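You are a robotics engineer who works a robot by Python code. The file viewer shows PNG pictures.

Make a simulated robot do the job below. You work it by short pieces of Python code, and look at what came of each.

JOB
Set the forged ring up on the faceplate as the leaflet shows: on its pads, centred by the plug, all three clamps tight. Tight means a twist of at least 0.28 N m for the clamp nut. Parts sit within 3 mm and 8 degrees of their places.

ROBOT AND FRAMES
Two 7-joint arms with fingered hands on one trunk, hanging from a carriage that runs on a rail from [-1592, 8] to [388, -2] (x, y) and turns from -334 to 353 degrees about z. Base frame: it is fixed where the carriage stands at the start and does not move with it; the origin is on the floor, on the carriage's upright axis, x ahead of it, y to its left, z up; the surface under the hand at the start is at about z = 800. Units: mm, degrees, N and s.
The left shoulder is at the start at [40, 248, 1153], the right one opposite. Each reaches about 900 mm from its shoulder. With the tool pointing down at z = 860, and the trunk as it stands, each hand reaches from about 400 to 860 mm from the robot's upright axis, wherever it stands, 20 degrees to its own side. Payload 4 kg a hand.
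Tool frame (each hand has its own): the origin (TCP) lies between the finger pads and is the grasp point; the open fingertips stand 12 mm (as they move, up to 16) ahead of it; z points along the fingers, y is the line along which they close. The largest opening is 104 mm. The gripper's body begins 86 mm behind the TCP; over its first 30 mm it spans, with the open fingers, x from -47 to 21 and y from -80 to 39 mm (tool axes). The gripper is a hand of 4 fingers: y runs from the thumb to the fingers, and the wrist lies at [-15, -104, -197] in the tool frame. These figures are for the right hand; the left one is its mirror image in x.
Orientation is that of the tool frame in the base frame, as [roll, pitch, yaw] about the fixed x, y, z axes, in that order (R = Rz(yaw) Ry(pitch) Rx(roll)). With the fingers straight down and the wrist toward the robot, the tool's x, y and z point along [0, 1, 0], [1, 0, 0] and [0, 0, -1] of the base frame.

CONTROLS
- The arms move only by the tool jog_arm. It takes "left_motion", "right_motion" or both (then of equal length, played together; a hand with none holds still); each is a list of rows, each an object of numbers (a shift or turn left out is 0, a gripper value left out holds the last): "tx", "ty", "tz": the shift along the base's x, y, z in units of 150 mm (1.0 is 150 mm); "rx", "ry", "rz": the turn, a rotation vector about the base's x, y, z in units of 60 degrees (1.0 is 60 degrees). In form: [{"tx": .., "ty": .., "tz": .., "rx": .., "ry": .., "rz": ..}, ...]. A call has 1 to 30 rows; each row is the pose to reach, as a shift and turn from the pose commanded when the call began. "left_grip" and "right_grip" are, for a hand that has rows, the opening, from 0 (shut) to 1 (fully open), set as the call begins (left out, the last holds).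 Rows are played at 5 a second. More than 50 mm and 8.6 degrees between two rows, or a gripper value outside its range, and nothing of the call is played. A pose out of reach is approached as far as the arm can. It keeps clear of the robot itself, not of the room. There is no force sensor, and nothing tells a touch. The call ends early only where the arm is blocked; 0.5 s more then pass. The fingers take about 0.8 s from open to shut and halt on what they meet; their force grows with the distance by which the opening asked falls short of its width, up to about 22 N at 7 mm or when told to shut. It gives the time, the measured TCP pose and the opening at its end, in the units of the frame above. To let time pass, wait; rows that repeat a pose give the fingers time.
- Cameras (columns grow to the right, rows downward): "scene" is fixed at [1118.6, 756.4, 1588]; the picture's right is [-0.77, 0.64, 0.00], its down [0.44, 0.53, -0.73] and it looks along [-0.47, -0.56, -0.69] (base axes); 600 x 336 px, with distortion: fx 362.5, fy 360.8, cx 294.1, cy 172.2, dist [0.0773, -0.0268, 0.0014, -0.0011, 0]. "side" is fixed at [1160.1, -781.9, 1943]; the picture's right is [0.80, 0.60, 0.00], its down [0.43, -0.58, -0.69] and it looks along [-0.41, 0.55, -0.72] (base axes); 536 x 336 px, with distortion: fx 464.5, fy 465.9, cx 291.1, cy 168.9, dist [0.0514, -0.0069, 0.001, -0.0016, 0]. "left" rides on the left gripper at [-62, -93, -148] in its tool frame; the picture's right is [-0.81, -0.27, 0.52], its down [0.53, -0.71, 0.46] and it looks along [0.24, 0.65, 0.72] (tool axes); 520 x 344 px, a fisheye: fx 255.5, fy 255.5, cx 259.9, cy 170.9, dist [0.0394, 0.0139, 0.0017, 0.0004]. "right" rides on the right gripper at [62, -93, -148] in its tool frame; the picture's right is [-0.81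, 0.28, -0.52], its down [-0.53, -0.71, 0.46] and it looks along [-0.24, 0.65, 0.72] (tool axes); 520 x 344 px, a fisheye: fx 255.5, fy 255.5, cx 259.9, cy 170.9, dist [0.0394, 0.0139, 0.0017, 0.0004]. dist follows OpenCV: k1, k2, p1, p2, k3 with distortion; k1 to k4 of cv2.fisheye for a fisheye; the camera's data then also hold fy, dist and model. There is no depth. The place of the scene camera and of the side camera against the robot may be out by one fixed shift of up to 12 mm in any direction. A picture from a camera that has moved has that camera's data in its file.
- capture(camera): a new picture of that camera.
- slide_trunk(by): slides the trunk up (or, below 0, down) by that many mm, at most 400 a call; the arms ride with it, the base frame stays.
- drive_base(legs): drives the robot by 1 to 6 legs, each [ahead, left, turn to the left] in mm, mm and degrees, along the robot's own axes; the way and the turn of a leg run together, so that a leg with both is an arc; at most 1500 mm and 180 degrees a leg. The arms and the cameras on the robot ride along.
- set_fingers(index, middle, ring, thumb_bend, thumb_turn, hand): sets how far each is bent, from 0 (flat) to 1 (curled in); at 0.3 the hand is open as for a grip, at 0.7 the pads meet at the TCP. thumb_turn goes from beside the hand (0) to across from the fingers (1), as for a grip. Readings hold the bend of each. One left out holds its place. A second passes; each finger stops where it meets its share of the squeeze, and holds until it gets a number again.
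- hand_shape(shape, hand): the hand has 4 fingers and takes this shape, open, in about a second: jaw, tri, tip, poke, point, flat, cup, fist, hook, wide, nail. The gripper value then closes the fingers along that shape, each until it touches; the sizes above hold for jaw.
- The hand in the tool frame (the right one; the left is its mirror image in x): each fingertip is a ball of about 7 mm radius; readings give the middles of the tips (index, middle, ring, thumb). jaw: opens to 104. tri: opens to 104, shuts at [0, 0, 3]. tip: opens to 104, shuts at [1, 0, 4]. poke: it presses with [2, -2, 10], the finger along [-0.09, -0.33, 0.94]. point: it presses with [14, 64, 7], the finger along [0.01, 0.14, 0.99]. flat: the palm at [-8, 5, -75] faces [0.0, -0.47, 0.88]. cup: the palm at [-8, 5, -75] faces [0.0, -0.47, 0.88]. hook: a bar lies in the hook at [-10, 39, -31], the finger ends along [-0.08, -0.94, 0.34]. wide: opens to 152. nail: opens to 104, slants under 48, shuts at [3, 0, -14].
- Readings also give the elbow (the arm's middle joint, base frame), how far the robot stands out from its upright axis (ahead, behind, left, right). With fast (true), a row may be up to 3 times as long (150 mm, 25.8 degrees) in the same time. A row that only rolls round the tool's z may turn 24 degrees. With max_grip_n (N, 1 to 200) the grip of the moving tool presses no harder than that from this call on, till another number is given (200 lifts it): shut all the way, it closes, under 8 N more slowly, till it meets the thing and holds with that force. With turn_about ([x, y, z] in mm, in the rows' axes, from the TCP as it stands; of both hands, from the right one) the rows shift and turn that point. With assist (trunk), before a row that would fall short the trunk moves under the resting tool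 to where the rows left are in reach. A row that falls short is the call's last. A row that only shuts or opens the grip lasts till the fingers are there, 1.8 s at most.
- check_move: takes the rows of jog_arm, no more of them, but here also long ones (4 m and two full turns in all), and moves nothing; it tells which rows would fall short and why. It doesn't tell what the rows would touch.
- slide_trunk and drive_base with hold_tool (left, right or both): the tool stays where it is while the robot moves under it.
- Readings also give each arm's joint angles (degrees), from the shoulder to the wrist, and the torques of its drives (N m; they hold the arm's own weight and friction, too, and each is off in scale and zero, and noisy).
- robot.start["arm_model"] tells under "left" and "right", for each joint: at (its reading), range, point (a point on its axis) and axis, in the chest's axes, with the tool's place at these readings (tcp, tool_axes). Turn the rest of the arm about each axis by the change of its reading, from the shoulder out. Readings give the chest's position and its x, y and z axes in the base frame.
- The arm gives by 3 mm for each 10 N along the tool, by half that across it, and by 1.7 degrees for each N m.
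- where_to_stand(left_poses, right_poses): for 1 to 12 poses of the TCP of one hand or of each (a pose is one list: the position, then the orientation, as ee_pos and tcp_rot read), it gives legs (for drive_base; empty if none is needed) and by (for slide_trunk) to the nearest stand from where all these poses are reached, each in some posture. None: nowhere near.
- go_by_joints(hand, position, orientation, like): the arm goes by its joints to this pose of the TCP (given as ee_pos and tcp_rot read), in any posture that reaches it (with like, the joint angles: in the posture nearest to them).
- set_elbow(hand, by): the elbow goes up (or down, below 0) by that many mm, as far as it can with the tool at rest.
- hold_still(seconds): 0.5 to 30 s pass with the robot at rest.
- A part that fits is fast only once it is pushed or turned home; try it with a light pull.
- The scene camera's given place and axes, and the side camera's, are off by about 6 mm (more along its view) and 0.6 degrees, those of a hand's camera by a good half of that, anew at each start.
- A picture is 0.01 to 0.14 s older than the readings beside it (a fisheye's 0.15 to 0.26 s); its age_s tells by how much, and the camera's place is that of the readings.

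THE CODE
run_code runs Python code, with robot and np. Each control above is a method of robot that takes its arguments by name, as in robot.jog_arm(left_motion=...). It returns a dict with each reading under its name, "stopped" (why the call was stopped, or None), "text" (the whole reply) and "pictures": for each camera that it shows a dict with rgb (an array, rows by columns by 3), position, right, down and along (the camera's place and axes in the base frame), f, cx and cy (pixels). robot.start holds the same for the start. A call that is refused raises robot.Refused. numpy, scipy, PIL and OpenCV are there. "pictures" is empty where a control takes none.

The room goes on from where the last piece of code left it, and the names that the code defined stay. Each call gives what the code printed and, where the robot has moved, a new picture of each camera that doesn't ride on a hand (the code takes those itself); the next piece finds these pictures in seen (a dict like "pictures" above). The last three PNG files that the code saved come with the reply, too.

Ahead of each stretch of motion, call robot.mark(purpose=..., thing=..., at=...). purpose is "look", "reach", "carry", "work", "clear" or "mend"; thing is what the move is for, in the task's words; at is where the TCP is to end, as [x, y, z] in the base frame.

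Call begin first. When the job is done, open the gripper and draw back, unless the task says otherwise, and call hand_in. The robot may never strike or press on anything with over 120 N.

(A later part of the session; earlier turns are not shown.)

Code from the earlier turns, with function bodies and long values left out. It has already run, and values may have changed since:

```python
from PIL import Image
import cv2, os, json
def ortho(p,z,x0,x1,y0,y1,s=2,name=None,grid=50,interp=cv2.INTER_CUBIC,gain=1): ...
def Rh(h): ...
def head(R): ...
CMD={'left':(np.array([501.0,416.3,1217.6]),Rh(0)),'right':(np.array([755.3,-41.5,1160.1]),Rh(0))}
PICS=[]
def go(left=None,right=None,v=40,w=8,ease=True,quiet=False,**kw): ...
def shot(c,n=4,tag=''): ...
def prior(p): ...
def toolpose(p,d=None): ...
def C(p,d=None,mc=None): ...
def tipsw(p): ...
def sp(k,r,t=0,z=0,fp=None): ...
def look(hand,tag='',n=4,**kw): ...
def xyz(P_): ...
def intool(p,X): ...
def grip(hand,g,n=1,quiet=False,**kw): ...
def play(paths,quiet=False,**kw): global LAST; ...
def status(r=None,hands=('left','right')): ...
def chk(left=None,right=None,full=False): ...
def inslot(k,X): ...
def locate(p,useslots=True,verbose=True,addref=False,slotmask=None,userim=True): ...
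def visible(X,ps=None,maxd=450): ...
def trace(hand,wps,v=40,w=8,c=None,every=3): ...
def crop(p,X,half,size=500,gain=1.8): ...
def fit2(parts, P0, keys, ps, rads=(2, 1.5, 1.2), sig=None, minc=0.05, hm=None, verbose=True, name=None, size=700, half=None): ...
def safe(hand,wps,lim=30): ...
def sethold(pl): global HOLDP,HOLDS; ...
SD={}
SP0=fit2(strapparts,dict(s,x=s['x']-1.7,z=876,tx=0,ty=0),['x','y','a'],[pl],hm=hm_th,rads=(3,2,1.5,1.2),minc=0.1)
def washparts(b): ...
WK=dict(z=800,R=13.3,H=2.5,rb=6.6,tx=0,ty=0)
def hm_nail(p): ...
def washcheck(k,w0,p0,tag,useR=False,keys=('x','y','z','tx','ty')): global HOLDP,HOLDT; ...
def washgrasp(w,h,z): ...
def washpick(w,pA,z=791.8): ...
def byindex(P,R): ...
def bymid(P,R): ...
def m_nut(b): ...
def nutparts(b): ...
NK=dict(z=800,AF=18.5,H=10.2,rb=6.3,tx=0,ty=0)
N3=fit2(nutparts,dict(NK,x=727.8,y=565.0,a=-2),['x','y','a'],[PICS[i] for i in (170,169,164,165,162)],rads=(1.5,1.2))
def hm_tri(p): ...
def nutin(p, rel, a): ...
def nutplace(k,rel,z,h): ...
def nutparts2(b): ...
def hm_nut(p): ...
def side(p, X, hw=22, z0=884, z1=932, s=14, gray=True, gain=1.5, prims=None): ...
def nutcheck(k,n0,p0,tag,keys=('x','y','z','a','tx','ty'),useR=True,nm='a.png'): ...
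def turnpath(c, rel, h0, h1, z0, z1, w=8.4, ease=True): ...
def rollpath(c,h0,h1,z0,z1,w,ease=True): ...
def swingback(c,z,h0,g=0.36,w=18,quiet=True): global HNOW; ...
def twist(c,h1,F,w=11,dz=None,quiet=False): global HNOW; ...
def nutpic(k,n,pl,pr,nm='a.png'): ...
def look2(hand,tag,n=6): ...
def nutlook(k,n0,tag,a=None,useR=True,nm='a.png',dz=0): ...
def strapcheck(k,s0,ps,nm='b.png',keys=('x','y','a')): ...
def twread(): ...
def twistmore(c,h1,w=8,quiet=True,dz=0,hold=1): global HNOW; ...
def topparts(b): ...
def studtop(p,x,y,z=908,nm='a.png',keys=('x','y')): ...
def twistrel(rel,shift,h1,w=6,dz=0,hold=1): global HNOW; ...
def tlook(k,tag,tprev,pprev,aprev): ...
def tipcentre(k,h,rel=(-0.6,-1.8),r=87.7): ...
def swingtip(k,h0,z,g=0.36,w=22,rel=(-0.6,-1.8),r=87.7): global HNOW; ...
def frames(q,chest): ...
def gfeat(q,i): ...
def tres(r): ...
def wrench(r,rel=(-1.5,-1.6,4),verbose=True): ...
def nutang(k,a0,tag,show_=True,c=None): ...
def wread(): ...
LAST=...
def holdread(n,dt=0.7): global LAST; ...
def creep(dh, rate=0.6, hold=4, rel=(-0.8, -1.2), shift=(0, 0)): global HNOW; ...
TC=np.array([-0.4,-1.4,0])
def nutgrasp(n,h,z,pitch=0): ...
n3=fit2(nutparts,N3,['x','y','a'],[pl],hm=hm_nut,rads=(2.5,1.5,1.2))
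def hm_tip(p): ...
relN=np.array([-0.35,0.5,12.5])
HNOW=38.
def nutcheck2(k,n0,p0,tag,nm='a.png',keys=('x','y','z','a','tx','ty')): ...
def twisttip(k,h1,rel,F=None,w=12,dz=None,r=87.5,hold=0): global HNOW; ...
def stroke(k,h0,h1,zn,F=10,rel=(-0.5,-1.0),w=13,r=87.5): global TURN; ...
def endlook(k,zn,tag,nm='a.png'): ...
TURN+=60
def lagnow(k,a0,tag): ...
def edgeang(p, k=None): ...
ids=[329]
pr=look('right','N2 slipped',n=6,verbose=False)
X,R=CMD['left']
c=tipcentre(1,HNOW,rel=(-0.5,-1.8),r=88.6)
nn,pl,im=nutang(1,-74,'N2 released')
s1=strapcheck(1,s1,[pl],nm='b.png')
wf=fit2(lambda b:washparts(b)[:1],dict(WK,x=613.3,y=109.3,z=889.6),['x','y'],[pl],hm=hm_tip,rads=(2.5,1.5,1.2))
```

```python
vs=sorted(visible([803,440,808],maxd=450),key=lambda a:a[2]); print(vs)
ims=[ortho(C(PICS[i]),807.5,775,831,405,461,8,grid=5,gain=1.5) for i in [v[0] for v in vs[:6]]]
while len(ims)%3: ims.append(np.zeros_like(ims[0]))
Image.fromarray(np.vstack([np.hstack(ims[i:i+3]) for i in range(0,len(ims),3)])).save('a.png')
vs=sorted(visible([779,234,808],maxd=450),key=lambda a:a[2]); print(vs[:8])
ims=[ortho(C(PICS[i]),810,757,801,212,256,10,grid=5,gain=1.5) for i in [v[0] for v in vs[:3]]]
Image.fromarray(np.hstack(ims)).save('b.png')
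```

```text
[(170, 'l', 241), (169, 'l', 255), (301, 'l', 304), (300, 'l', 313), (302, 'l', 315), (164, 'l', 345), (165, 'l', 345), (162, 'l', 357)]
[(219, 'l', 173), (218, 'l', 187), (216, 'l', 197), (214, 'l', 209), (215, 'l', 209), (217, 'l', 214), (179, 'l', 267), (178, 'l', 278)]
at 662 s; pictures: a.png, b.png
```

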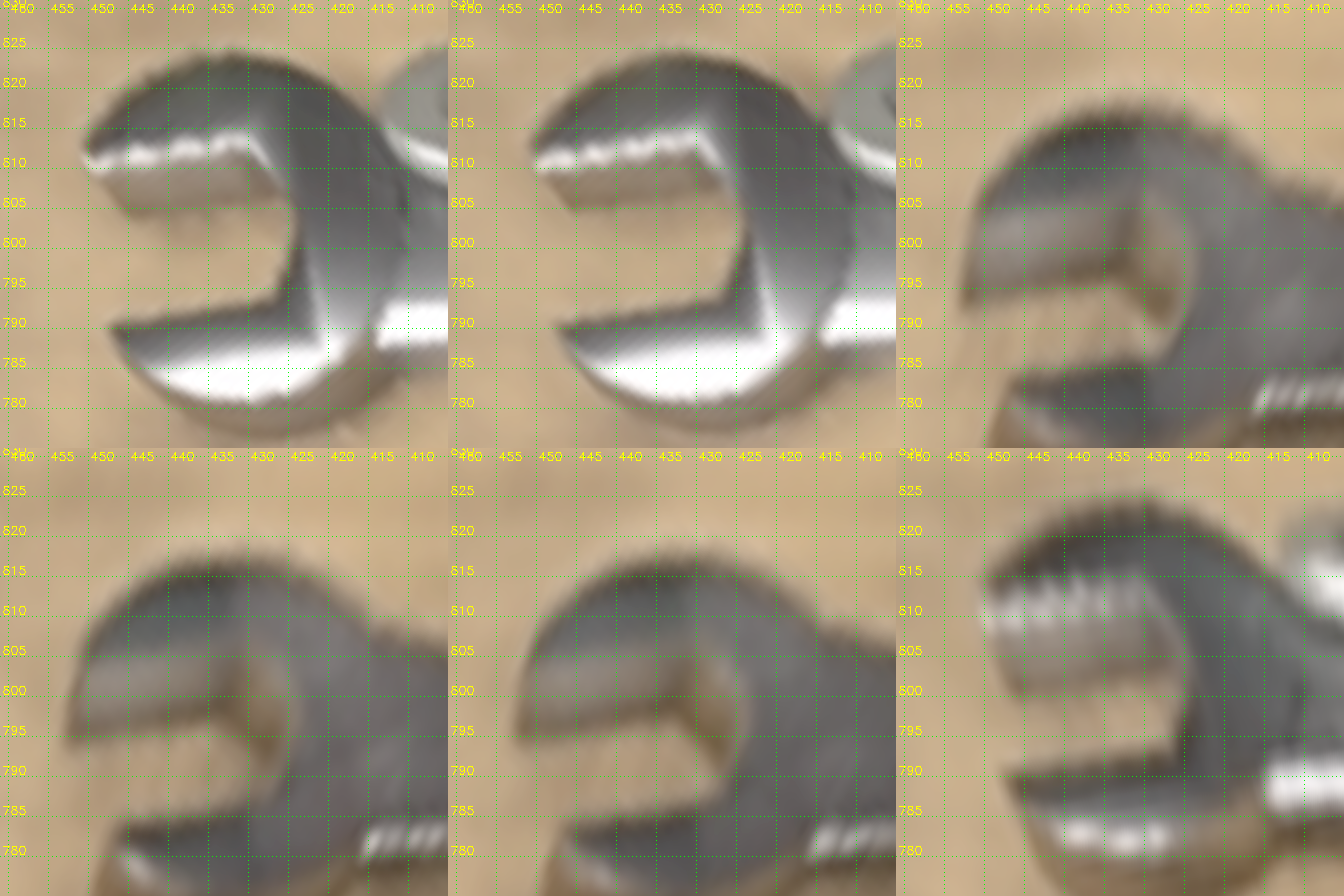

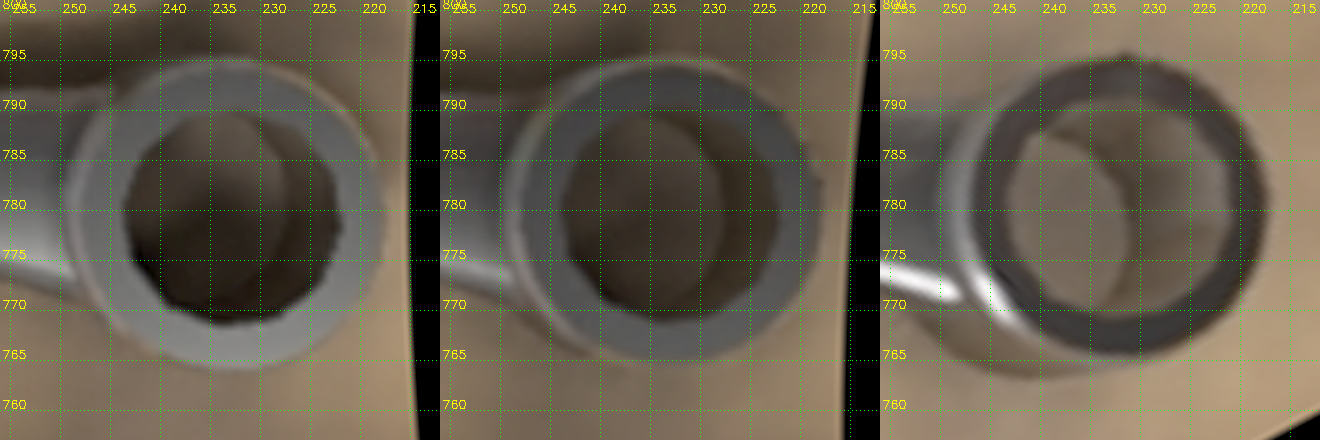

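```python
robot.mark(purpose='work',thing='second clamp nut: tighten it',at=[614.0,108.5,904.4])
HNOW=-78.; cN=xyz(nn)[:2]; Rg=Rh(HNOW); c=cN-Rg[:2,:2]@np.array([-0.5,-1.7])+[0.6,0.2]
go(left=[([c[0],c[1],912],Rg,6),([c[0],c[1],904.6],Rg,3)],w=7,quiet=True,ease='soft',left_grip=0.33)
grip('left',0,quiet=True,max_grip_n=200); wread()
R=Rh(-87); push=R[:2,0]*-1.5+R[:2,1]*-8.0
creep(-9,rate=0.8,hold=3,rel=(-0.5,-1.7),shift=push); W_=holdread(3,0.6)
nn,pl,im,lag=lagnow(1,-74,'N2 lean1'); Image.fromarray(im).save('a.png'); print(LAST['left_opening'],LAST['left_bend'])
```

```text
herr  0.00 perr [ 0.3 -0.7  1.4] tips [[-1.0, 12.0, 4.0], [-1.2, -15.0, 3.7]]  t 665.9 h -78.0 F(tool) [-1.  -0.6  0.1]  Mz(cw) -0.05 +-0.09  chi 1.7
herr  0.20 perr [1.1 5.2 0.4] tips [[0.5, 16.0, 3.7], [-1.8, -11.4, 1.9]]  t 669.1 h -86.8 F(tool) [-5.1 -7.6 -0.3]  Mz(cw) 0.17 +-0.08  chi 1.4
herr  0.20 perr [1.1 5.2 0.3] tips [[0.5, 16.0, 3.7], [-1.8, -11.4, 1.9]]  t 669.7 h -86.8 F(tool) [-4.6 -7.7 -0.1]  Mz(cw) 0.12 +-0.08  chi 1.0
herr  0.20 perr [1.  5.2 0.3] tips [[0.5, 16.0, 3.7], [-1.8, -11.4, 1.9]]  t 670.3 h -86.8 F(tool) [-4.5 -7.4  0.1]  Mz(cw) 0.13 +-0.08  chi 1.2
herr  0.20 perr [0.8 5.3 0.4] tips [[0.5, 16.0, 3.7], [-0.6, -11.6, 2.1]]  t 670.9 h -86.8 F(tool) [-4.1 -7.8  0.2]  Mz(cw) 0.14 +-0.08  chi 1.1
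pic 334 tex 149 edges 82 rms 0.59 tool [614.11 111.06 904.08] -cmd [ 1.04 -4.31 -0.52] sd [0.05 0.08 0.09] rot [-0.37  0.01  0.22]
nut r,t [88.52  0.42] in tool [-0.75  2.13] a -80.6 a-h 6.2
14.7 [0.63, 1.0, 1.0, 0.64, 1.0]
at 671 s; pictures: scene, side, a.png
```

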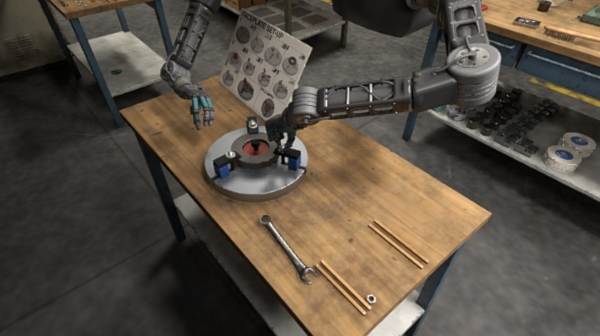

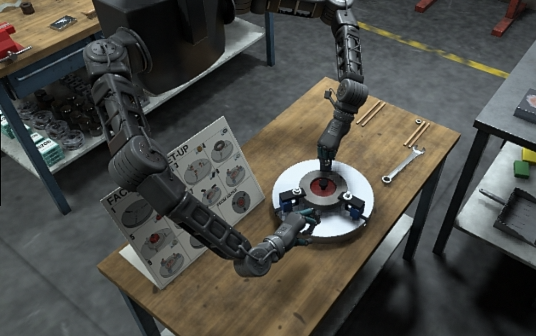

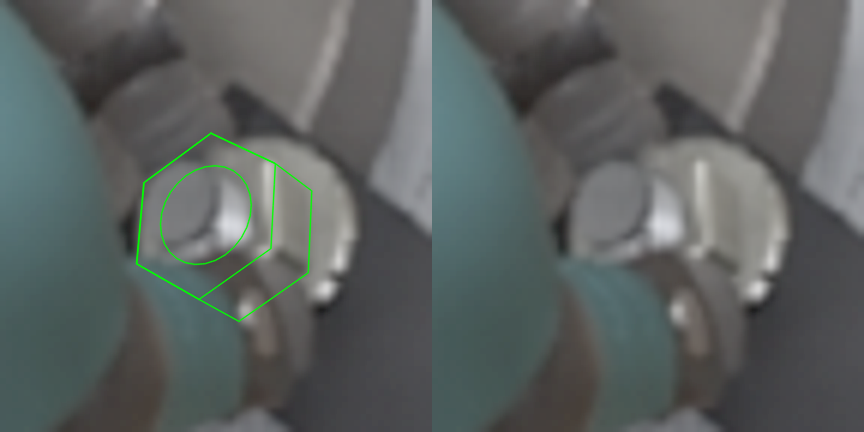

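```python
R=CMD['left'][1]
def relnow(rel=(-0.6,2.0)):
    # the nut's centre seen from the commanded pose (the arm is deflected)
    X,R=CMD['left']; return (R.T@(np.r_[cN,X[2]]-X))[:2]
print(relnow())
creep(-6,rate=0.5,hold=3,rel=(-0.6,2.1)); W_=holdread(2,0.6)
nn,pl,im,lag=lagnow(1,-76,'N2 lean2')
Image.fromarray(np.hstack([cv2.resize(edgeang(PICS[i]),None,fx=2,fy=2) for i in [330,334,pl['id']]]+[im[:,432:]])).save('a.png')
```

```text
[0.39 6.47]
herr  0.40 perr [1.  5.5 0.1] tips [[0.5, 16.0, 3.7], [-0.9, -13.4, 1.9]]  t 674.0 h -92.6 F(tool) [-4.1 -7.5 -0.1]  Mz(cw) 0.23 +-0.08  chi 1.3
herr  0.40 perr [1.  5.5 0.1] tips [[0.5, 16.0, 3.7], [-0.9, -13.4, 1.9]]  t 674.6 h -92.6 F(tool) [-4.4 -7.4 -0.8]  Mz(cw) 0.29 +-0.08  chi 0.6
herr  0.40 perr [1.  5.5 0.1] tips [[0.5, 16.0, 3.7], [-0.9, -13.4, 1.9]]  t 675.2 h -92.6 F(tool) [-4.2 -7.   0.3]  Mz(cw) 0.26 +-0.08  chi 1.1
pic 335 tex 158 edges 77 rms 0.55 tool [613.86 110.72 904.35] -cmd [ 0.57 -4.59 -0.25] sd [0.05 0.08 0.1 ] rot [-0.46 -0.08  0.44]
nut r,t [89.2 -0.9] in tool [0.43 0.54] a -71.3 a-h 21.3
at 675 s; pictures: scene, side, a.png
```

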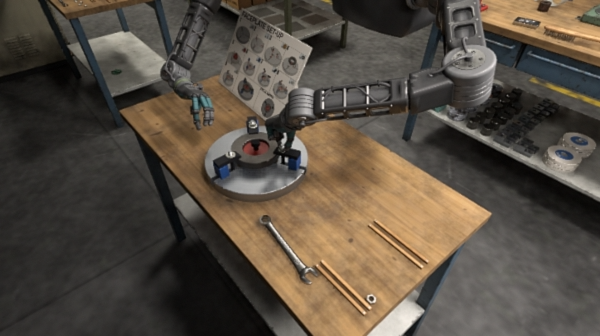

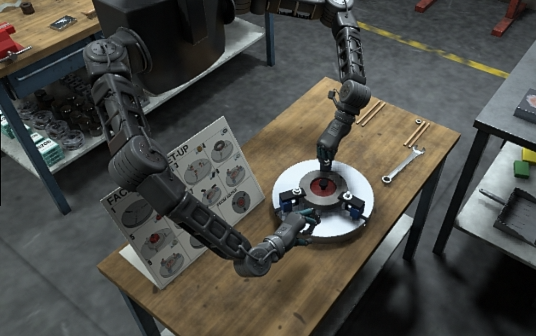

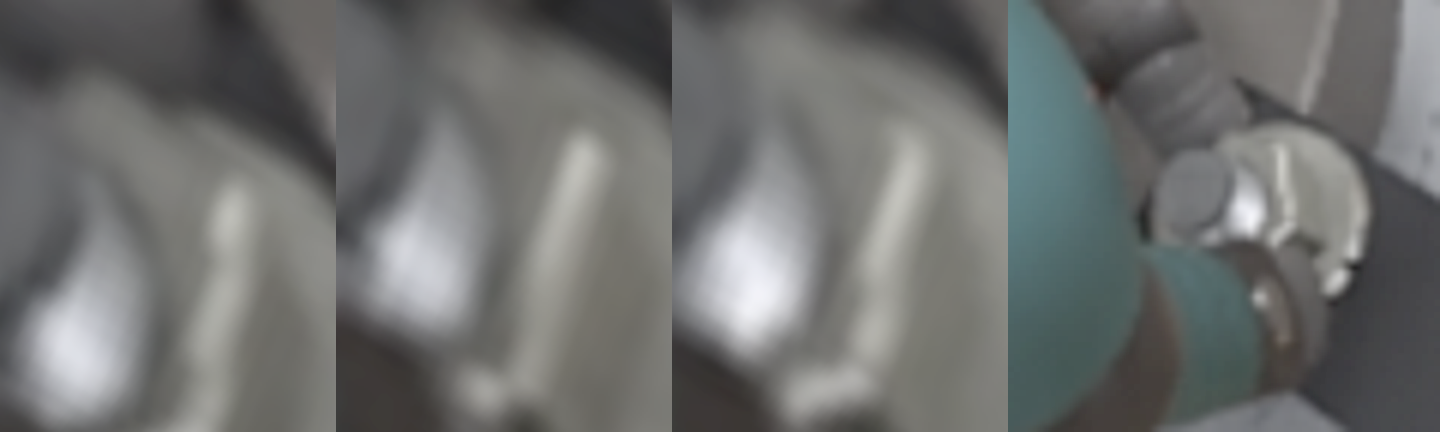

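```python
X,R=CMD['left']; tgt=cN-R[:2,:2]@np.array([-0.5,-1.8])+R[:2,0]*1.0
creep(-0.5,rate=0.06,hold=2,rel=(0,0),shift=tgt-X[:2]); W_=holdread(4,0.6); print('mean Mz',-W_[:,5].mean())
nn,pl,im,lag=lagnow(1,-75,'N2 peak'); print(intool(pl,np.r_[cN,893]))
Image.fromarray(np.hstack([cv2.resize(edgeang(PICS[i]),None,fx=2,fy=2) for i in [329,330,pl['id']]]+[im[:,432:]])).save('a.png')
```

```text
herr  0.40 perr [-1.4 -0.9 -1.4] tips [[-1.3, 13.3, 3.2], [-0.8, -16.1, 2.7]]  t 677.5 h -93.1 F(tool) [0.4 0.  1.1]  Mz(cw) 0.25 +-0.08  chi 1.2
herr  0.40 perr [-1.4 -0.8 -1.4] tips [[-1.3, 13.3, 3.2], [-0.8, -16.1, 2.7]]  t 678.1 h -93.1 F(tool) [-0.1  0.2  1. ]  Mz(cw) 0.28 +-0.08  chi 0.4
herr  0.40 perr [-1.4 -0.8 -1.4] tips [[-1.3, 13.3, 3.2], [-0.8, -16.1, 2.7]]  t 678.7 h -93.1 F(tool) [0.1 0.2 1.8]  Mz(cw) 0.25 +-0.08  chi 0.8
herr  0.40 perr [-1.4 -0.8 -1.4] tips [[-1.3, 13.3, 3.2], [-0.8, -16.1, 2.7]]  t 679.3 h -93.1 F(tool) [0.4 0.3 2.2]  Mz(cw) 0.23 +-0.08  chi 1.0
herr  0.40 perr [-1.4 -0.9 -1.5] tips [[-1.3, 13.3, 3.2], [-0.8, -16.1, 2.7]]  t 679.9 h -93.1 F(tool) [-0.1  0.3  0.7]  Mz(cw) 0.20 +-0.08  chi 1.1
mean Mz 0.23926124299067666
pic 336 tex 162 edges 77 rms 0.57 tool [614.36 107.45 903.96] -cmd [-0.85  0.39 -0.64] sd [0.05 0.08 0.11] rot [-0.21 -0.    0.48]
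nut r,t [88.75 -0.7 ] in tool [-0.14 -2.17] a -63.7 a-h 29.3
[-0.64 -1.5  10.95]
at 680 s; pictures: scene, side, a.png
```

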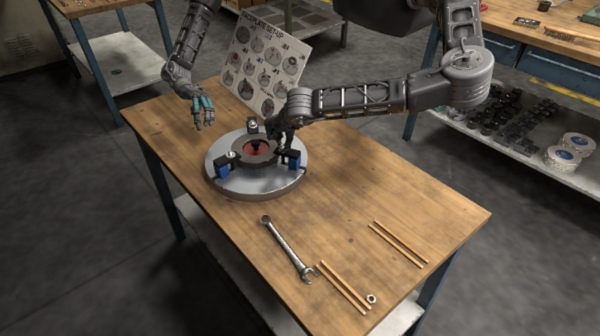

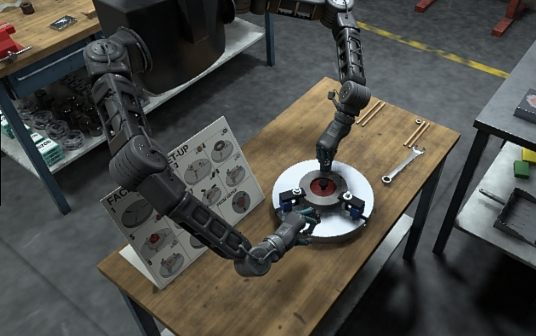

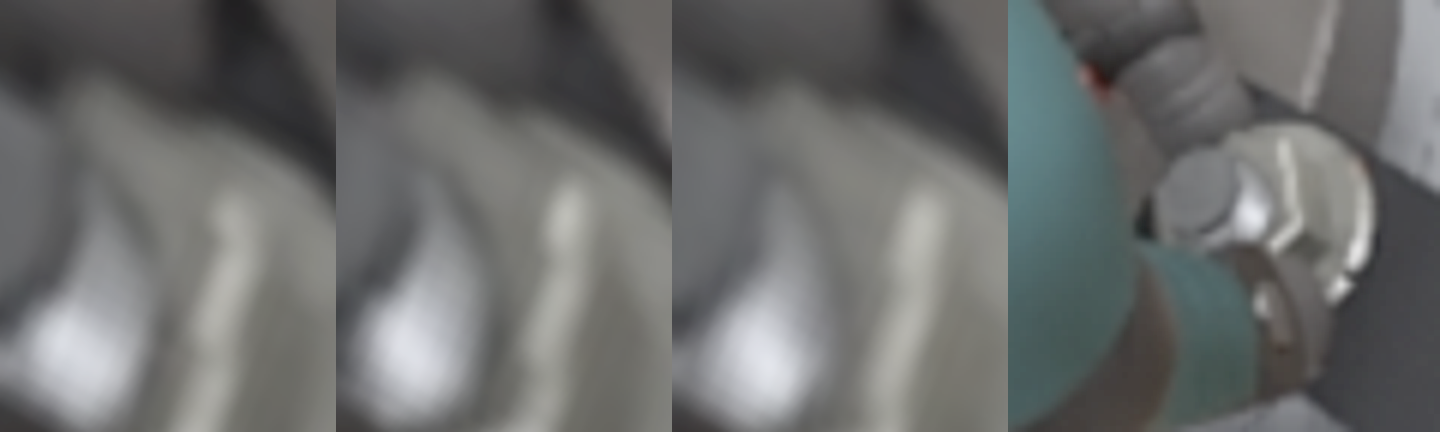

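```python
status()
print(n3,N3,relN,TC,SD,NK,SP0,HNOW,TURN)
```

```text
t 679.9 left [613.8 108.  906.1] h -93.1 open 15.1 err [-1.4   0.94  1.5 ] [-0.31 -0.18  0.4 ] 
     q [74.9, 45.6, -95.0, 95.1, 109.1, -50.2, -56.5] elb [399.4, 460.7, 1195.3] chest [121.1, -0.2, 1263.8] 
     tips [[-1.3, 13.3, 3.2], [7.9, -1.4, -58.4], [24.9, -3.9, -66.2], [-0.8, -16.1, 2.7]] turn None
t 679.9 right [ 735.2 -138.   899.3] h 106.2 open 40.7 err [0.2 0.  1.3] [ 0.19  0.09 -0.02] 
     q [80.9, 32.9, -131.2, 57.1, 34.0, 63.9, 23.0] elb [442.3, -406.5, 1197.8] chest [121.1, -0.2, 1263.8] 
     tips [[9.0, 28.3, 4.0], [-8.4, 27.3, 3.3], [-24.6, -6.7, -55.6], [-0.1, -29.6, 2.9]] turn None
{'z': 800, 'AF': 18.5, 'H': 9.8, 'rb': 6.3, 'tx': 0, 'ty': 0, 'x': 727.8659187069555, 'y': 566.8331161243408, 'a': 1.6857866861134148} {'z': 800, 'AF': 18.5, 'H': 9.8, 'rb': 6.3, 'tx': 0, 'ty': 0, 'x': 727.8838805354831, 'y': 566.1468341788478, 'a': 3.116113354088518} [-0.35  0.5  12.5 ] [-0.4 -1.4  0. ] {1: {'x': 613.6176738853814, 'y': 107.11976303701783, 'z': 813.9, 'r': 5.8, 'L': 94, 'c': 1.0, 'tx': 0, 'ty': 0, 'low': 0, 'z0': 80}, 2: {'x': 613.0291052721778, 'y': -44.038790805283774, 'z': 813.9, 'r': 5.8, 'L': 94, 'c': 1.0, 'tx': 0, 'ty': 0, 'low': 0, 'z0': 78}, 0: {'x': 745.4, 'y': 31.6, 'z': 813.9, 'r': 5.8, 'L': 94, 'c': 1.0, 'tx': 0, 'ty': 0, 'low': 0}} {'z': 800, 'AF': 18.5, 'H': 9.8, 'rb': 6.3, 'tx': 0, 'ty': 0} {'z': 876, 'W': 29.6, 'H': 13.6, 'Ln': 25.8, 'Lh': 51.9, 'xb': 13, 'hn': 5.8, 'rh': 6.9, 'tx': 0, 'ty': 0, 'x': 744.931685807293, 'y': 32.07107453413438, 'a': -1.1350497949283234, 'nohole': True} -93.5 1440
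at 680 s; pictures: none, as the robot has not moved
```

```python
ps=robot.capture(camera='scene')['pictures']['scene']; pd=robot.capture(camera='side')['pictures']['side']
Image.fromarray(ps['rgb']).resize((1500,840),Image.BICUBIC).save('a.png'); Image.fromarray(pd['rgb']).resize((1340,840),Image.BICUBIC).save('b.png')
X0=CMD['left'][0]
for h in (74,-106):
    X,R=nutgrasp(n3,h,832)
    wps=[(X0+[0,0,26],-93.5),(np.array([670,340,930.]),(h-93.5)/2),(X+[0,0,30],R),(X,R),(X-[0,0,20.4],R)]
    print(h,chk(left=wps))
```

```text
74 every row is in reach
-106 left hand would fall short: row 3, 4, 5 (row 3: the arm is stretched; short by 110.0 mm and 2.0 degrees; no clear posture reaches the last pose from here; with assist the robot looks for a place from which the rows are in reach)
at 680 s; pictures: scene, side, a.png, b.png
```

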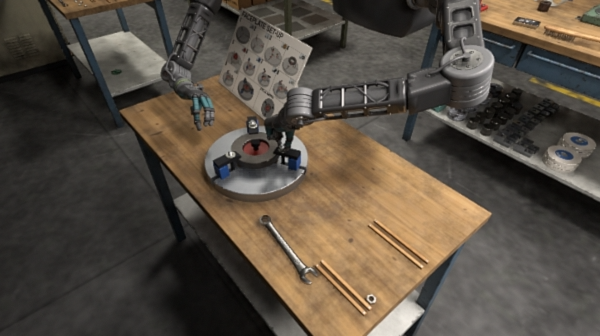

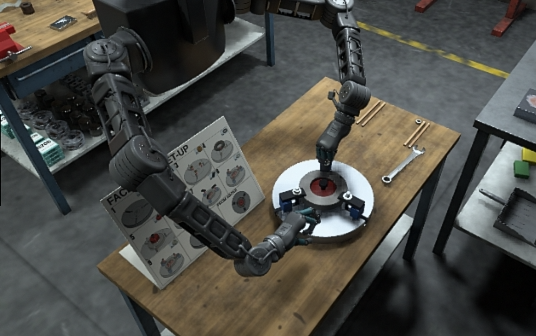

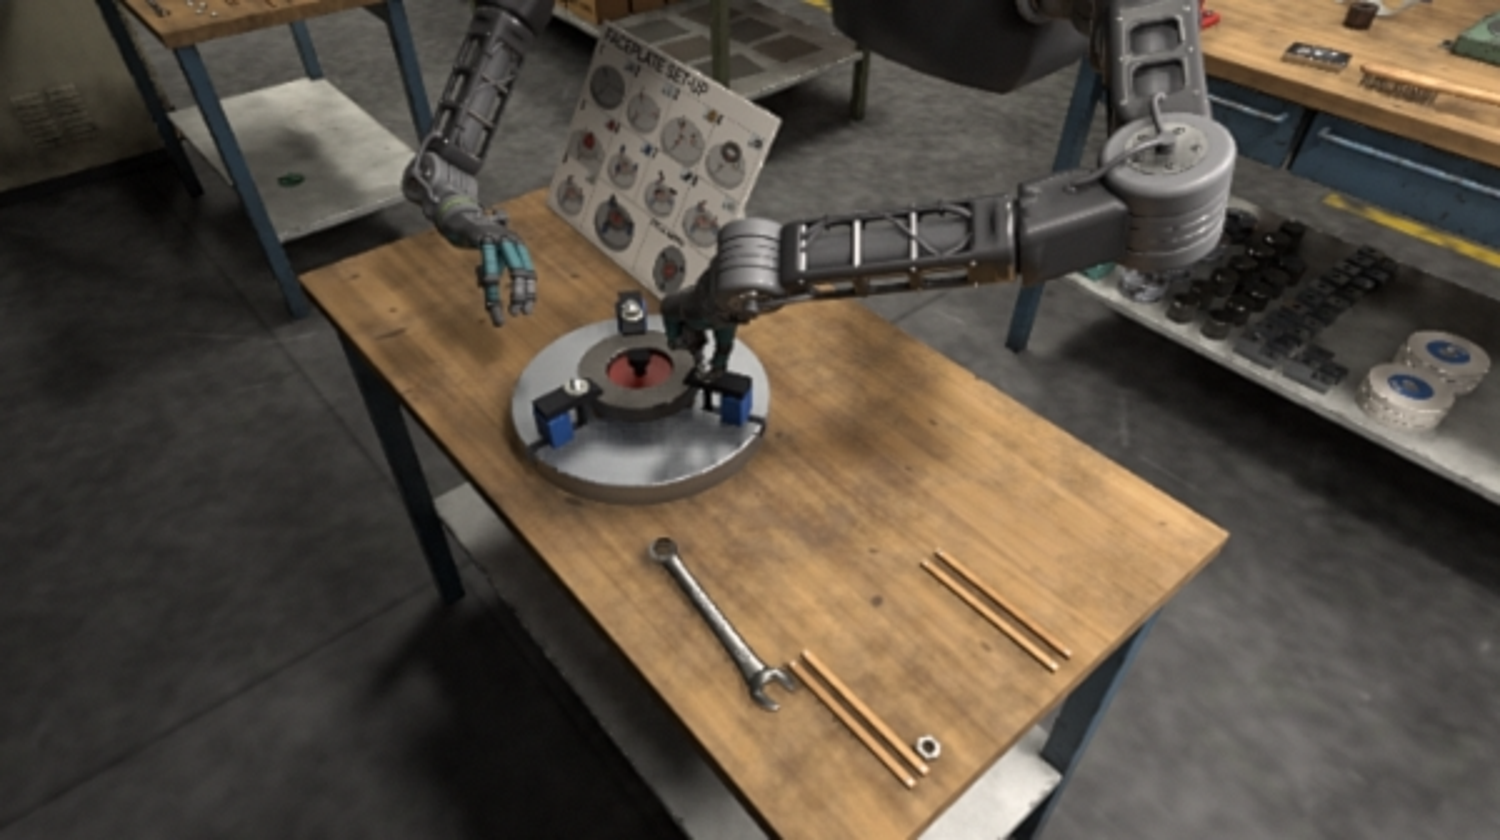

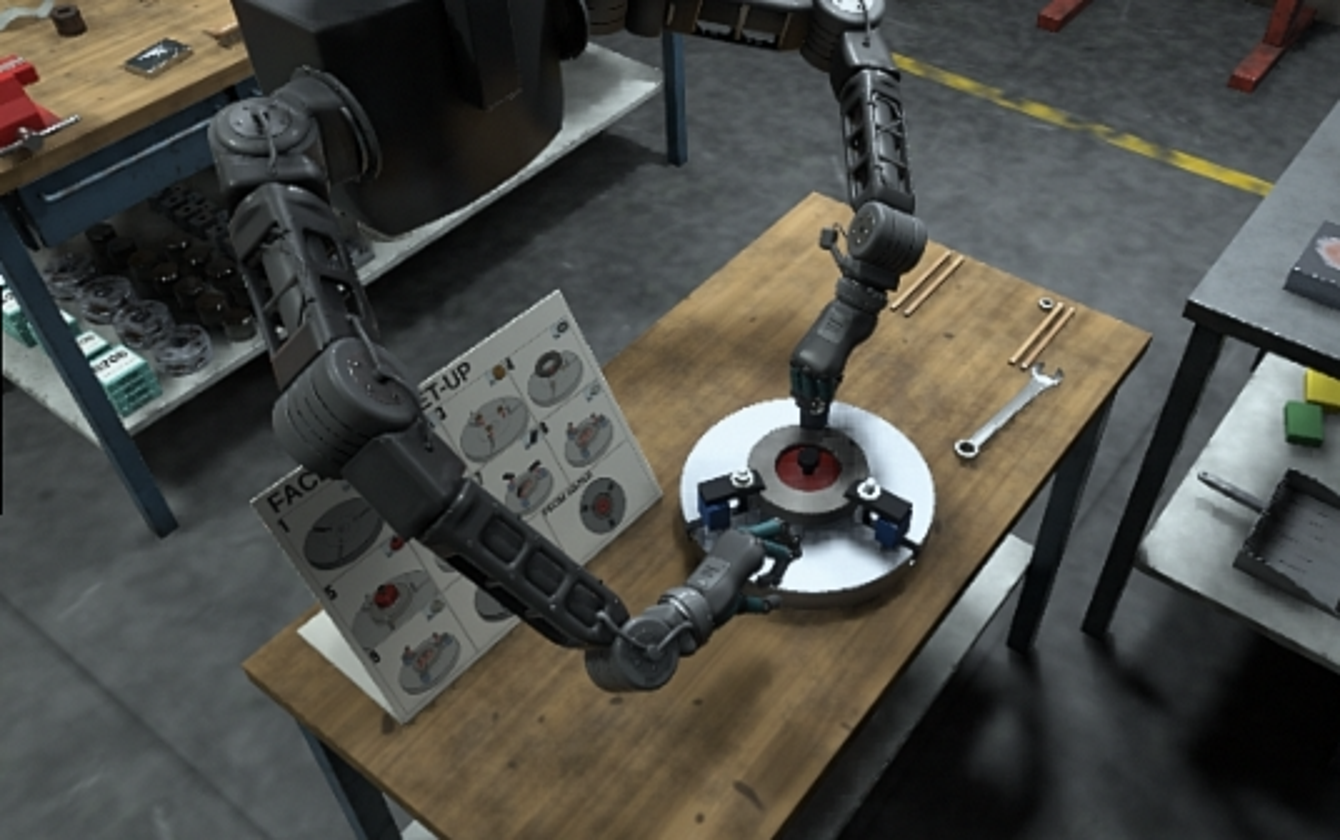

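```python
X0,R0=CMD['left']
robot.mark(purpose='clear',thing='clamp nut',at=(X0+[0,0,26]).tolist())
play({'left':[(X0,R0),(X0,R0),(X0+[0,0,3],R0),(X0+[0,0,11],R0),(X0+[0,0,24],R0)]},True,left_grip=0.33)
pl=look2('left','nut1 released'); sethold(pl)
n1f=fit2(nutparts2,dict(NK,x=613.45,y=109.0,z=892.9,a=-74),['x','y','a'],[pl],hm=hm_nut,rads=(2.5,1.5,1.2),sig=dict(x=1,y=1,a=15),name='a.png',size=600)
print(n1f, inslot(1,xyz(n1f)))
X,R=nutgrasp(n3,74,836)
wps=[(np.array([665,300,935.]),-20),(X+[-6,-25,35],Rh(62)),(X,R)]
print(safe('left',wps)); trace('left',wps,every=4)
```

```text
pic 337 tex 171 edges 78 rms 0.60 tool [614.63 106.47 924.58] -cmd [-0.57 -0.58 -4.02] sd [0.06 0.09 0.11] rot [-0.21 -0.07 -0.06]
x=613.67(0.08) y=108.97(0.08) a=-73.79(1.26) n 115 rms 0.85
{'z': 892.9, 'AF': 18.5, 'H': 9.8, 'rb': 6.3, 'tx': 0, 'ty': 0, 'x': 613.6663246076117, 'y': 108.96662643117273, 'a': -73.78856558779026} [ 88.54   0.18 892.9 ]
212.48502706559336
0 True [621. 128. 929.] h -86 [ 77.  50. -95.  99. 107. -49. -48.] elb [ 387.  477. 1210.] leaf arm 355 hand 218
4 True [642. 212. 932.] h -54 [  81.   63. -100.  106.   89.  -38.  -13.] elb [ 334.  522. 1230.] leaf arm 358 hand 310
8 True [664. 295. 935.] h -22 [  81.   70. -101.  109.   63.  -39.   29.] elb [ 298.  543. 1237.] leaf arm 358 hand 354
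12 True [686. 390. 911.] h 10 [ 78.  71. -99. 103.  46. -48.  63.] elb [ 290.  545. 1230.] leaf arm 358 hand 406
16 True [708. 484. 887.] h 42 [ 75.  66. -98.  89.  43. -59.  85.] elb [ 312.  533. 1218.] leaf arm 358 hand 485
20 True [728. 568. 836.] h 74 [ 70.  53. -97.  61.  49. -65. 101.] elb [ 367.  489. 1185.] leaf arm 358 hand 543
at 682 s; pictures: scene, side, a.png
```

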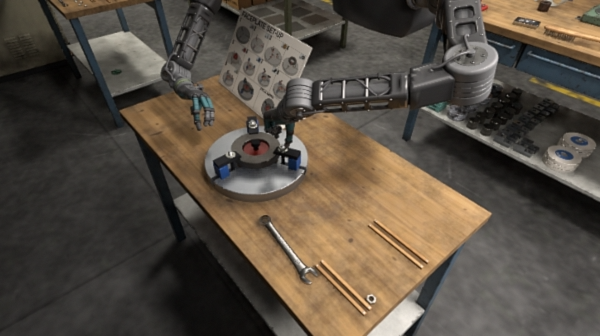

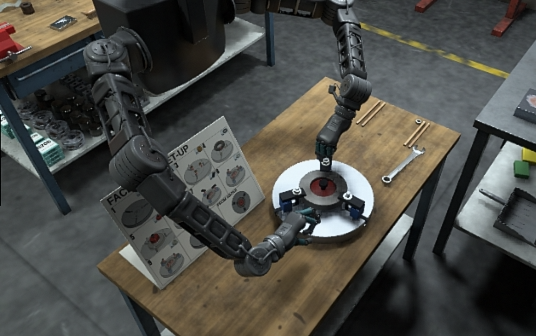

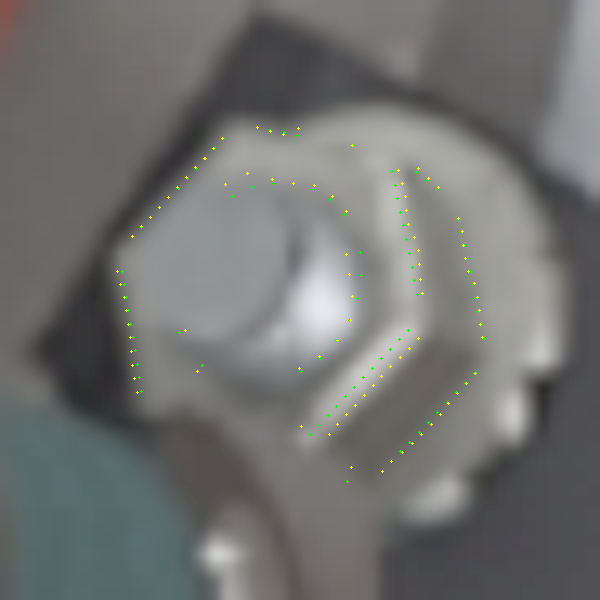

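```python
robot.mark(purpose='reach',thing='third clamp nut',at=(X-[0,0,24.4]).tolist())
go(left=wps,v=45,w=8.3,left_grip=0.31)
pl=shot('left',6,'n3 hover'); prior(pl)
nn=fit2(nutparts,dict(n3),['x','y','a'],[pl],hm=hm_tip,rads=(4,2.5,1.5,1.2),name='a.png',size=600)
Image.fromarray(np.hstack([ortho(pl,800,700,780,530,610,s=9,grid=10,gain=1.4),ortho(pl,809,700,780,530,610,s=9,grid=10,gain=1.4)])).save('b.png')
Image.fromarray(pl['rgb']).resize((1040,688)).save('c.png')
```

```text
t 687.0 left [728.4 567.7 836.6] h 73.8 open 32.7 err [ 0.53 -0.59  0.6 ] [-0.32 -0.01 -0.2 ] 
     q [70.7, 53.2, -97.4, 61.1, 50.0, -65.2, 100.3] elb [363.7, 489.1, 1185.3] chest [121.4, -0.7, 1261.0] 
     tips [[0.7, 24.0, 4.3], [8.4, -4.3, -48.0], [24.8, -7.4, -54.9], [-0.2, -24.2, 3.4]] turn [60.0, -40.0]
x=729.42(0.07) y=566.93(0.07) a=3.30(1.27) n 130 rms 0.74
at 687 s; pictures: scene, side, a.png, b.png, c.png
```

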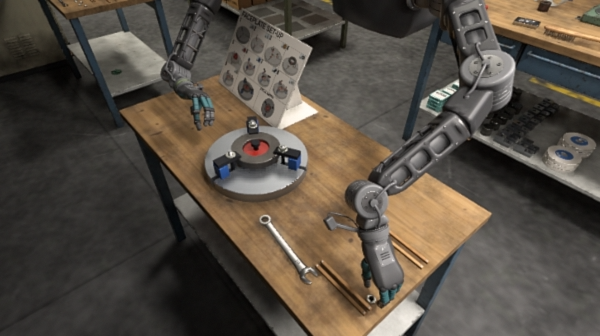

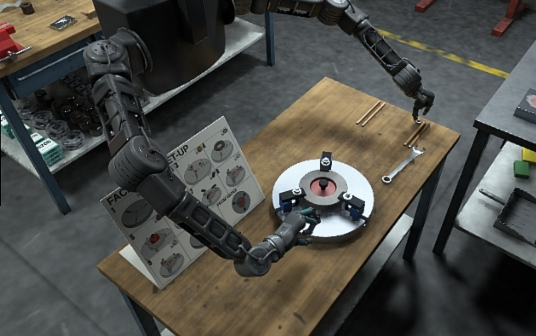

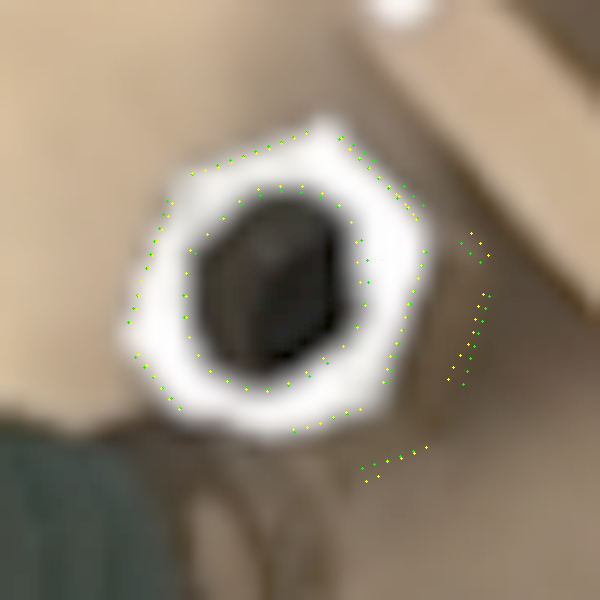

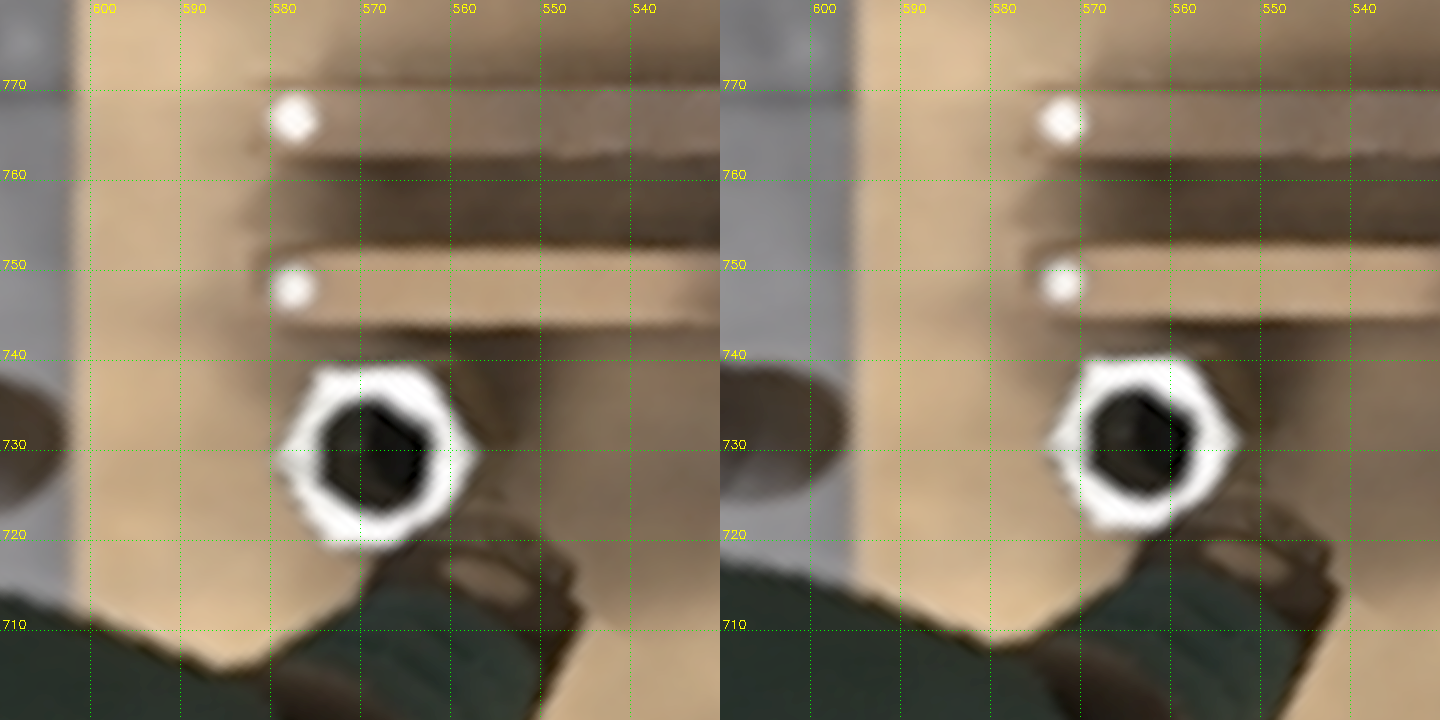

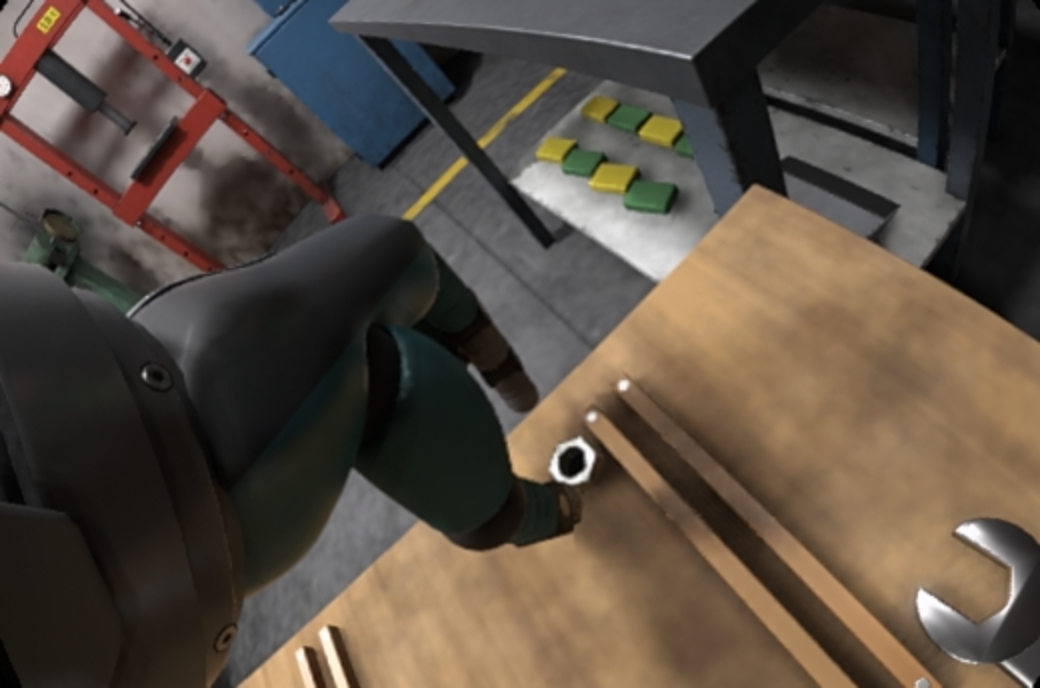

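```python
for p in PICS[200:]:
    if p['cam']=='left' and 'cmd' in p and p['cmd'][0][2]<870:
        prior(p); print(p['id'],p['tag'],np.round(p['cmd'][0],1),'h %.1f'%head(p['cmd'][1]),'tool-cmd',np.round(toolpose(p)[0]-p['cmd'][0],2),'d',np.round(p['d'],2))
print()
for p in PICS[-14:]:
    if p['cam']=='left': print(p['id'],p['tag'],np.round(p['cmd'][0],1),'h %.1f'%head(p['cmd'][1]),'tool-cmd',np.round(toolpose(p)[0]-p['cmd'][0],2),'meas-cmd',np.round(p['meas'][0]-p['cmd'][0],2))
nz=fit2(nutparts,dict(nn),['x','y','z','a'],[pl],hm=hm_tip,rads=(2,1.5,1.2))
```

```text
200 W1 lifted [560.8 346.5 814.2] h -30.0 tool-cmd [-0.42 -0.41  0.25] d [ 0.23  0.07 -0.13  0.07 -0.05 -0.03]
206 over W2 [466.5 531.6 808. ] h -30.0 tool-cmd [0.39 0.55 0.39] d [ 0.8  -0.04  0.54 -0.07  0.06 -0.09]
207 W gripped [466.9 530.6 791.8] h -30.0 tool-cmd [-0.4   0.57  1.58] d [-0.25  0.38  0.55 -0.05 -0.04 -0.05]
208 W2 lifted [466.9 530.6 813.8] h -30.0 tool-cmd [-0.39 -0.6  -0.53] d [-0.09 -0.3  -0.63 -0.02 -0.   -0.06]
214 over W3 [816.4 401.4 812.8] h -10.0 tool-cmd [-1.02 -0.96 -0.03] d [-0.83 -0.66 -0.57  0.04 -0.   -0.01]
215 W3 pre [816.4 401.4 812.8] h -10.0 tool-cmd [-1.02 -0.95 -0.02] d [-0.84 -0.66 -0.56  0.04 -0.01 -0.01]
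216 W3 gripped [817.2 402.2 795.8] h -10.0 tool-cmd [0.52 0.02 1.27] d [ 0.72 -0.53  0.18  0.05 -0.03  0.04]
217 W3 lifted [817.2 402.2 819.8] h -10.0 tool-cmd [ 0.27 -0.53 -0.63] d [ 0.17 -0.01 -0.41 -0.06 -0.01 -0.03]
218 index over W3 [795.7 383.7 813.7] h 30.0 tool-cmd [ 0.26  0.44 -0.03] d [ 0.5   0.15 -0.01 -0.01 -0.01 -0.01]
219 W3 dragged [818.2 376.4 800.7] h 30.0 tool-cmd [-0.59  0.05 -0.12] d [ 0.45  0.22  0.38  0.    0.01 -0.01]
223 W3 around [817.6 396.9 797.1] h 30.0 tool-cmd [-0.26  0.44  0.59] d [ 0.24  0.35 -0.01 -0.01 -0.01  0.05]
224 W3 pinched [818.1 397.2 796.1] h 30.0 tool-cmd [-0.07  0.42  1.28] d [ 0.19  0.38  0.09 -0.01 -0.    0.05]
225 W3 levelled [842.  395.2 792.1] h 30.0 tool-cmd [ 1.21 -0.63  2.54] d [ 0.72 -0.22  0.24 -0.01  0.    0.02]
226 W3 swivelled [839.5 395.7 792.1] h 50.0 tool-cmd [1.09 0.65 1.93] d [0.47 0.72 0.76 0.01 0.02 0.02]
227 W3 eased [839.5 395.7 792.1] h 50.0 tool-cmd [0.25 0.88 1.24] d [ 0.43  0.7   0.26  0.    0.01 -0.01]
228 W3 gripped [839.1 393.4 791.9] h 50.0 tool-cmd [-0.99  0.8   1.  ] d [-0.77 -0.18  0.31  0.01  0.01 -0.  ]
229 W3 lifted [839.1 393.4 813.9] h 50.0 tool-cmd [0.09 0.61 0.58] d [ 0.64  0.47  0.13  0.   -0.   -0.05]
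238 over N1 [445.2 142.3 845. ] h -98.0 tool-cmd [-1.04 -0.72 -0.41] d [-0.54 -0.01 -0.36  0.09  0.05  0.02]
239 N1 around [445.  143.5 811.3] h -98.0 tool-cmd [-0.63 -0.44  0.64] d [-0.52 -0.21  0.34  0.03  0.01 -0.01]
240 N1 gripped [445.  143.5 810.4] h -98.0 tool-cmd [-0.71  0.3   1.53] d [-0.12  0.53  0.26  0.14  0.07  0.01]
241 N1 lifted [445.  143.5 832.4] h -98.0 tool-cmd [-0.36  0.29 -0.04] d [-0.39  0.42  0.3   0.06  0.02 -0.01]
242 N1 lifted [445.  143.5 832.4] h -98.0 tool-cmd [-0.36  0.3  -0.04] d [-0.39  0.42  0.3   0.06  0.02 -0.01]
300 over N2 [627.  582.8 832. ] h 12.4 tool-cmd [-0.49  0.8  -0.01] d [-0.11 -0.16  0.35 -0.07  0.04 -0.06]
301 N2 gripped [627.2 582.2 811.6] h 11.5 tool-cmd [-1.96  0.44  0.88] d [-0.58  0.13  0.08 -0.11  0.   -0.08]
302 N2 lifted [627.2 582.2 833.6] h 11.5 tool-cmd [-0.78 -0.15  0.64] d [-0.47  0.49 -0.03 -0.02  0.04 -0.05]
338 n3 hover [727.9 568.3 836. ] h 74.0 tool-cmd [0.06 0.15 0.24] d [0. 0. 0. 0. 0. 0.]

325 N2 bite [614.9 107.5 904.5] h -65.3 tool-cmd [-0.44 -0.16 -0.91] meas-cmd [-0.92 -0.15 -0.3 ]
326 N2 bite [614.6 107.2 904.5] h -79.0 tool-cmd [-0.8  -0.26 -0.8 ] meas-cmd [-1.16  0.66 -1.  ]
327 N2 bite5 [615.5 107.4 904.5] h -84.0 tool-cmd [-1.08 -0.29 -0.8 ] meas-cmd [-2.08 -0.62 -1.2 ]
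328 N2 bite6 [615.4 107.4 904.5] h -86.0 tool-cmd [-1.06 -0.36 -0.81] meas-cmd [-2.12 -0.8  -1.2 ]
329 N2 bite7 [615.3 107.4 904.5] h -90.0 tool-cmd [-1.08 -0.34 -0.74] meas-cmd [-2.1  -0.76 -1.1 ]
330 N2 bite8 [615.2 107.3 904.5] h -93.5 tool-cmd [-1.17 -0.1  -0.83] meas-cmd [-2.08 -0.53 -1.1 ]
331 N2 bite8 [615.1 107.3 904.5] h -97.0 tool-cmd [ 1.8  -8.55  3.28] meas-cmd [ 2.94 -9.3   3.4 ]
333 N2 released [614.1 107.3 923. ] h -97.0 tool-cmd [-0.66 -0.14 -0.39] meas-cmd [-0.17 -0.46  0.1 ]
334 N2 lean1 [613.1 115.4 904.6] h -87.0 tool-cmd [ 1.04 -4.31 -0.52] meas-cmd [ 1.13 -5.27 -0.4 ]
335 N2 lean2 [613.3 115.3 904.6] h -93.0 tool-cmd [ 0.57 -4.59 -0.25] meas-cmd [ 0.71 -5.51  0.  ]
336 N2 peak [615.2 107.1 904.6] h -93.5 tool-cmd [-0.85  0.39 -0.64] meas-cmd [-1.4   0.94  1.5 ]
337 nut1 released [615.2 107.1 928.6] h -93.5 tool-cmd [-0.57 -0.58 -4.02] meas-cmd [-0.7   0.44 -1.5 ]
338 n3 hover [727.9 568.3 836. ] h 74.0 tool-cmd [0.06 0.15 0.24] meas-cmd [ 0.53 -0.59  0.6 ]
x=729.02(0.18) y=568.28(0.57) z=797.72(0.97) a=2.68(1.24) n 125 rms 0.65
at 687 s; pictures: none, as the robot has not moved
```

```python
locate(pl,useslots=False,userim=False)
nn=fit2(nutparts,dict(nn),['x','y','a'],[pl],hm=hm_tip,rads=(2.5,1.5,1.2))
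Image.fromarray(ortho(C(pl),809,705,765,540,600,s=12,grid=10,gain=1.4)).save('b.png')
print(toolpose(pl)[0]-CMD['left'][0], nutgrasp(nn,69,811.6)[0])
```

```text
pic 338 tex 38 edges 0 rms 0.64 tool [726.94 568.66 835.37] -cmd [-0.93  0.37 -0.63] sd [0.08 0.08 0.12] rot [-0.26  0.06 -0.18]
x=728.57(0.07) y=566.62(0.07) a=3.92(1.29) n 133 rms 0.79
[-0.93  0.37 -0.63] [728.69 568.07 811.6 ]
at 687 s; pictures: b.png
```

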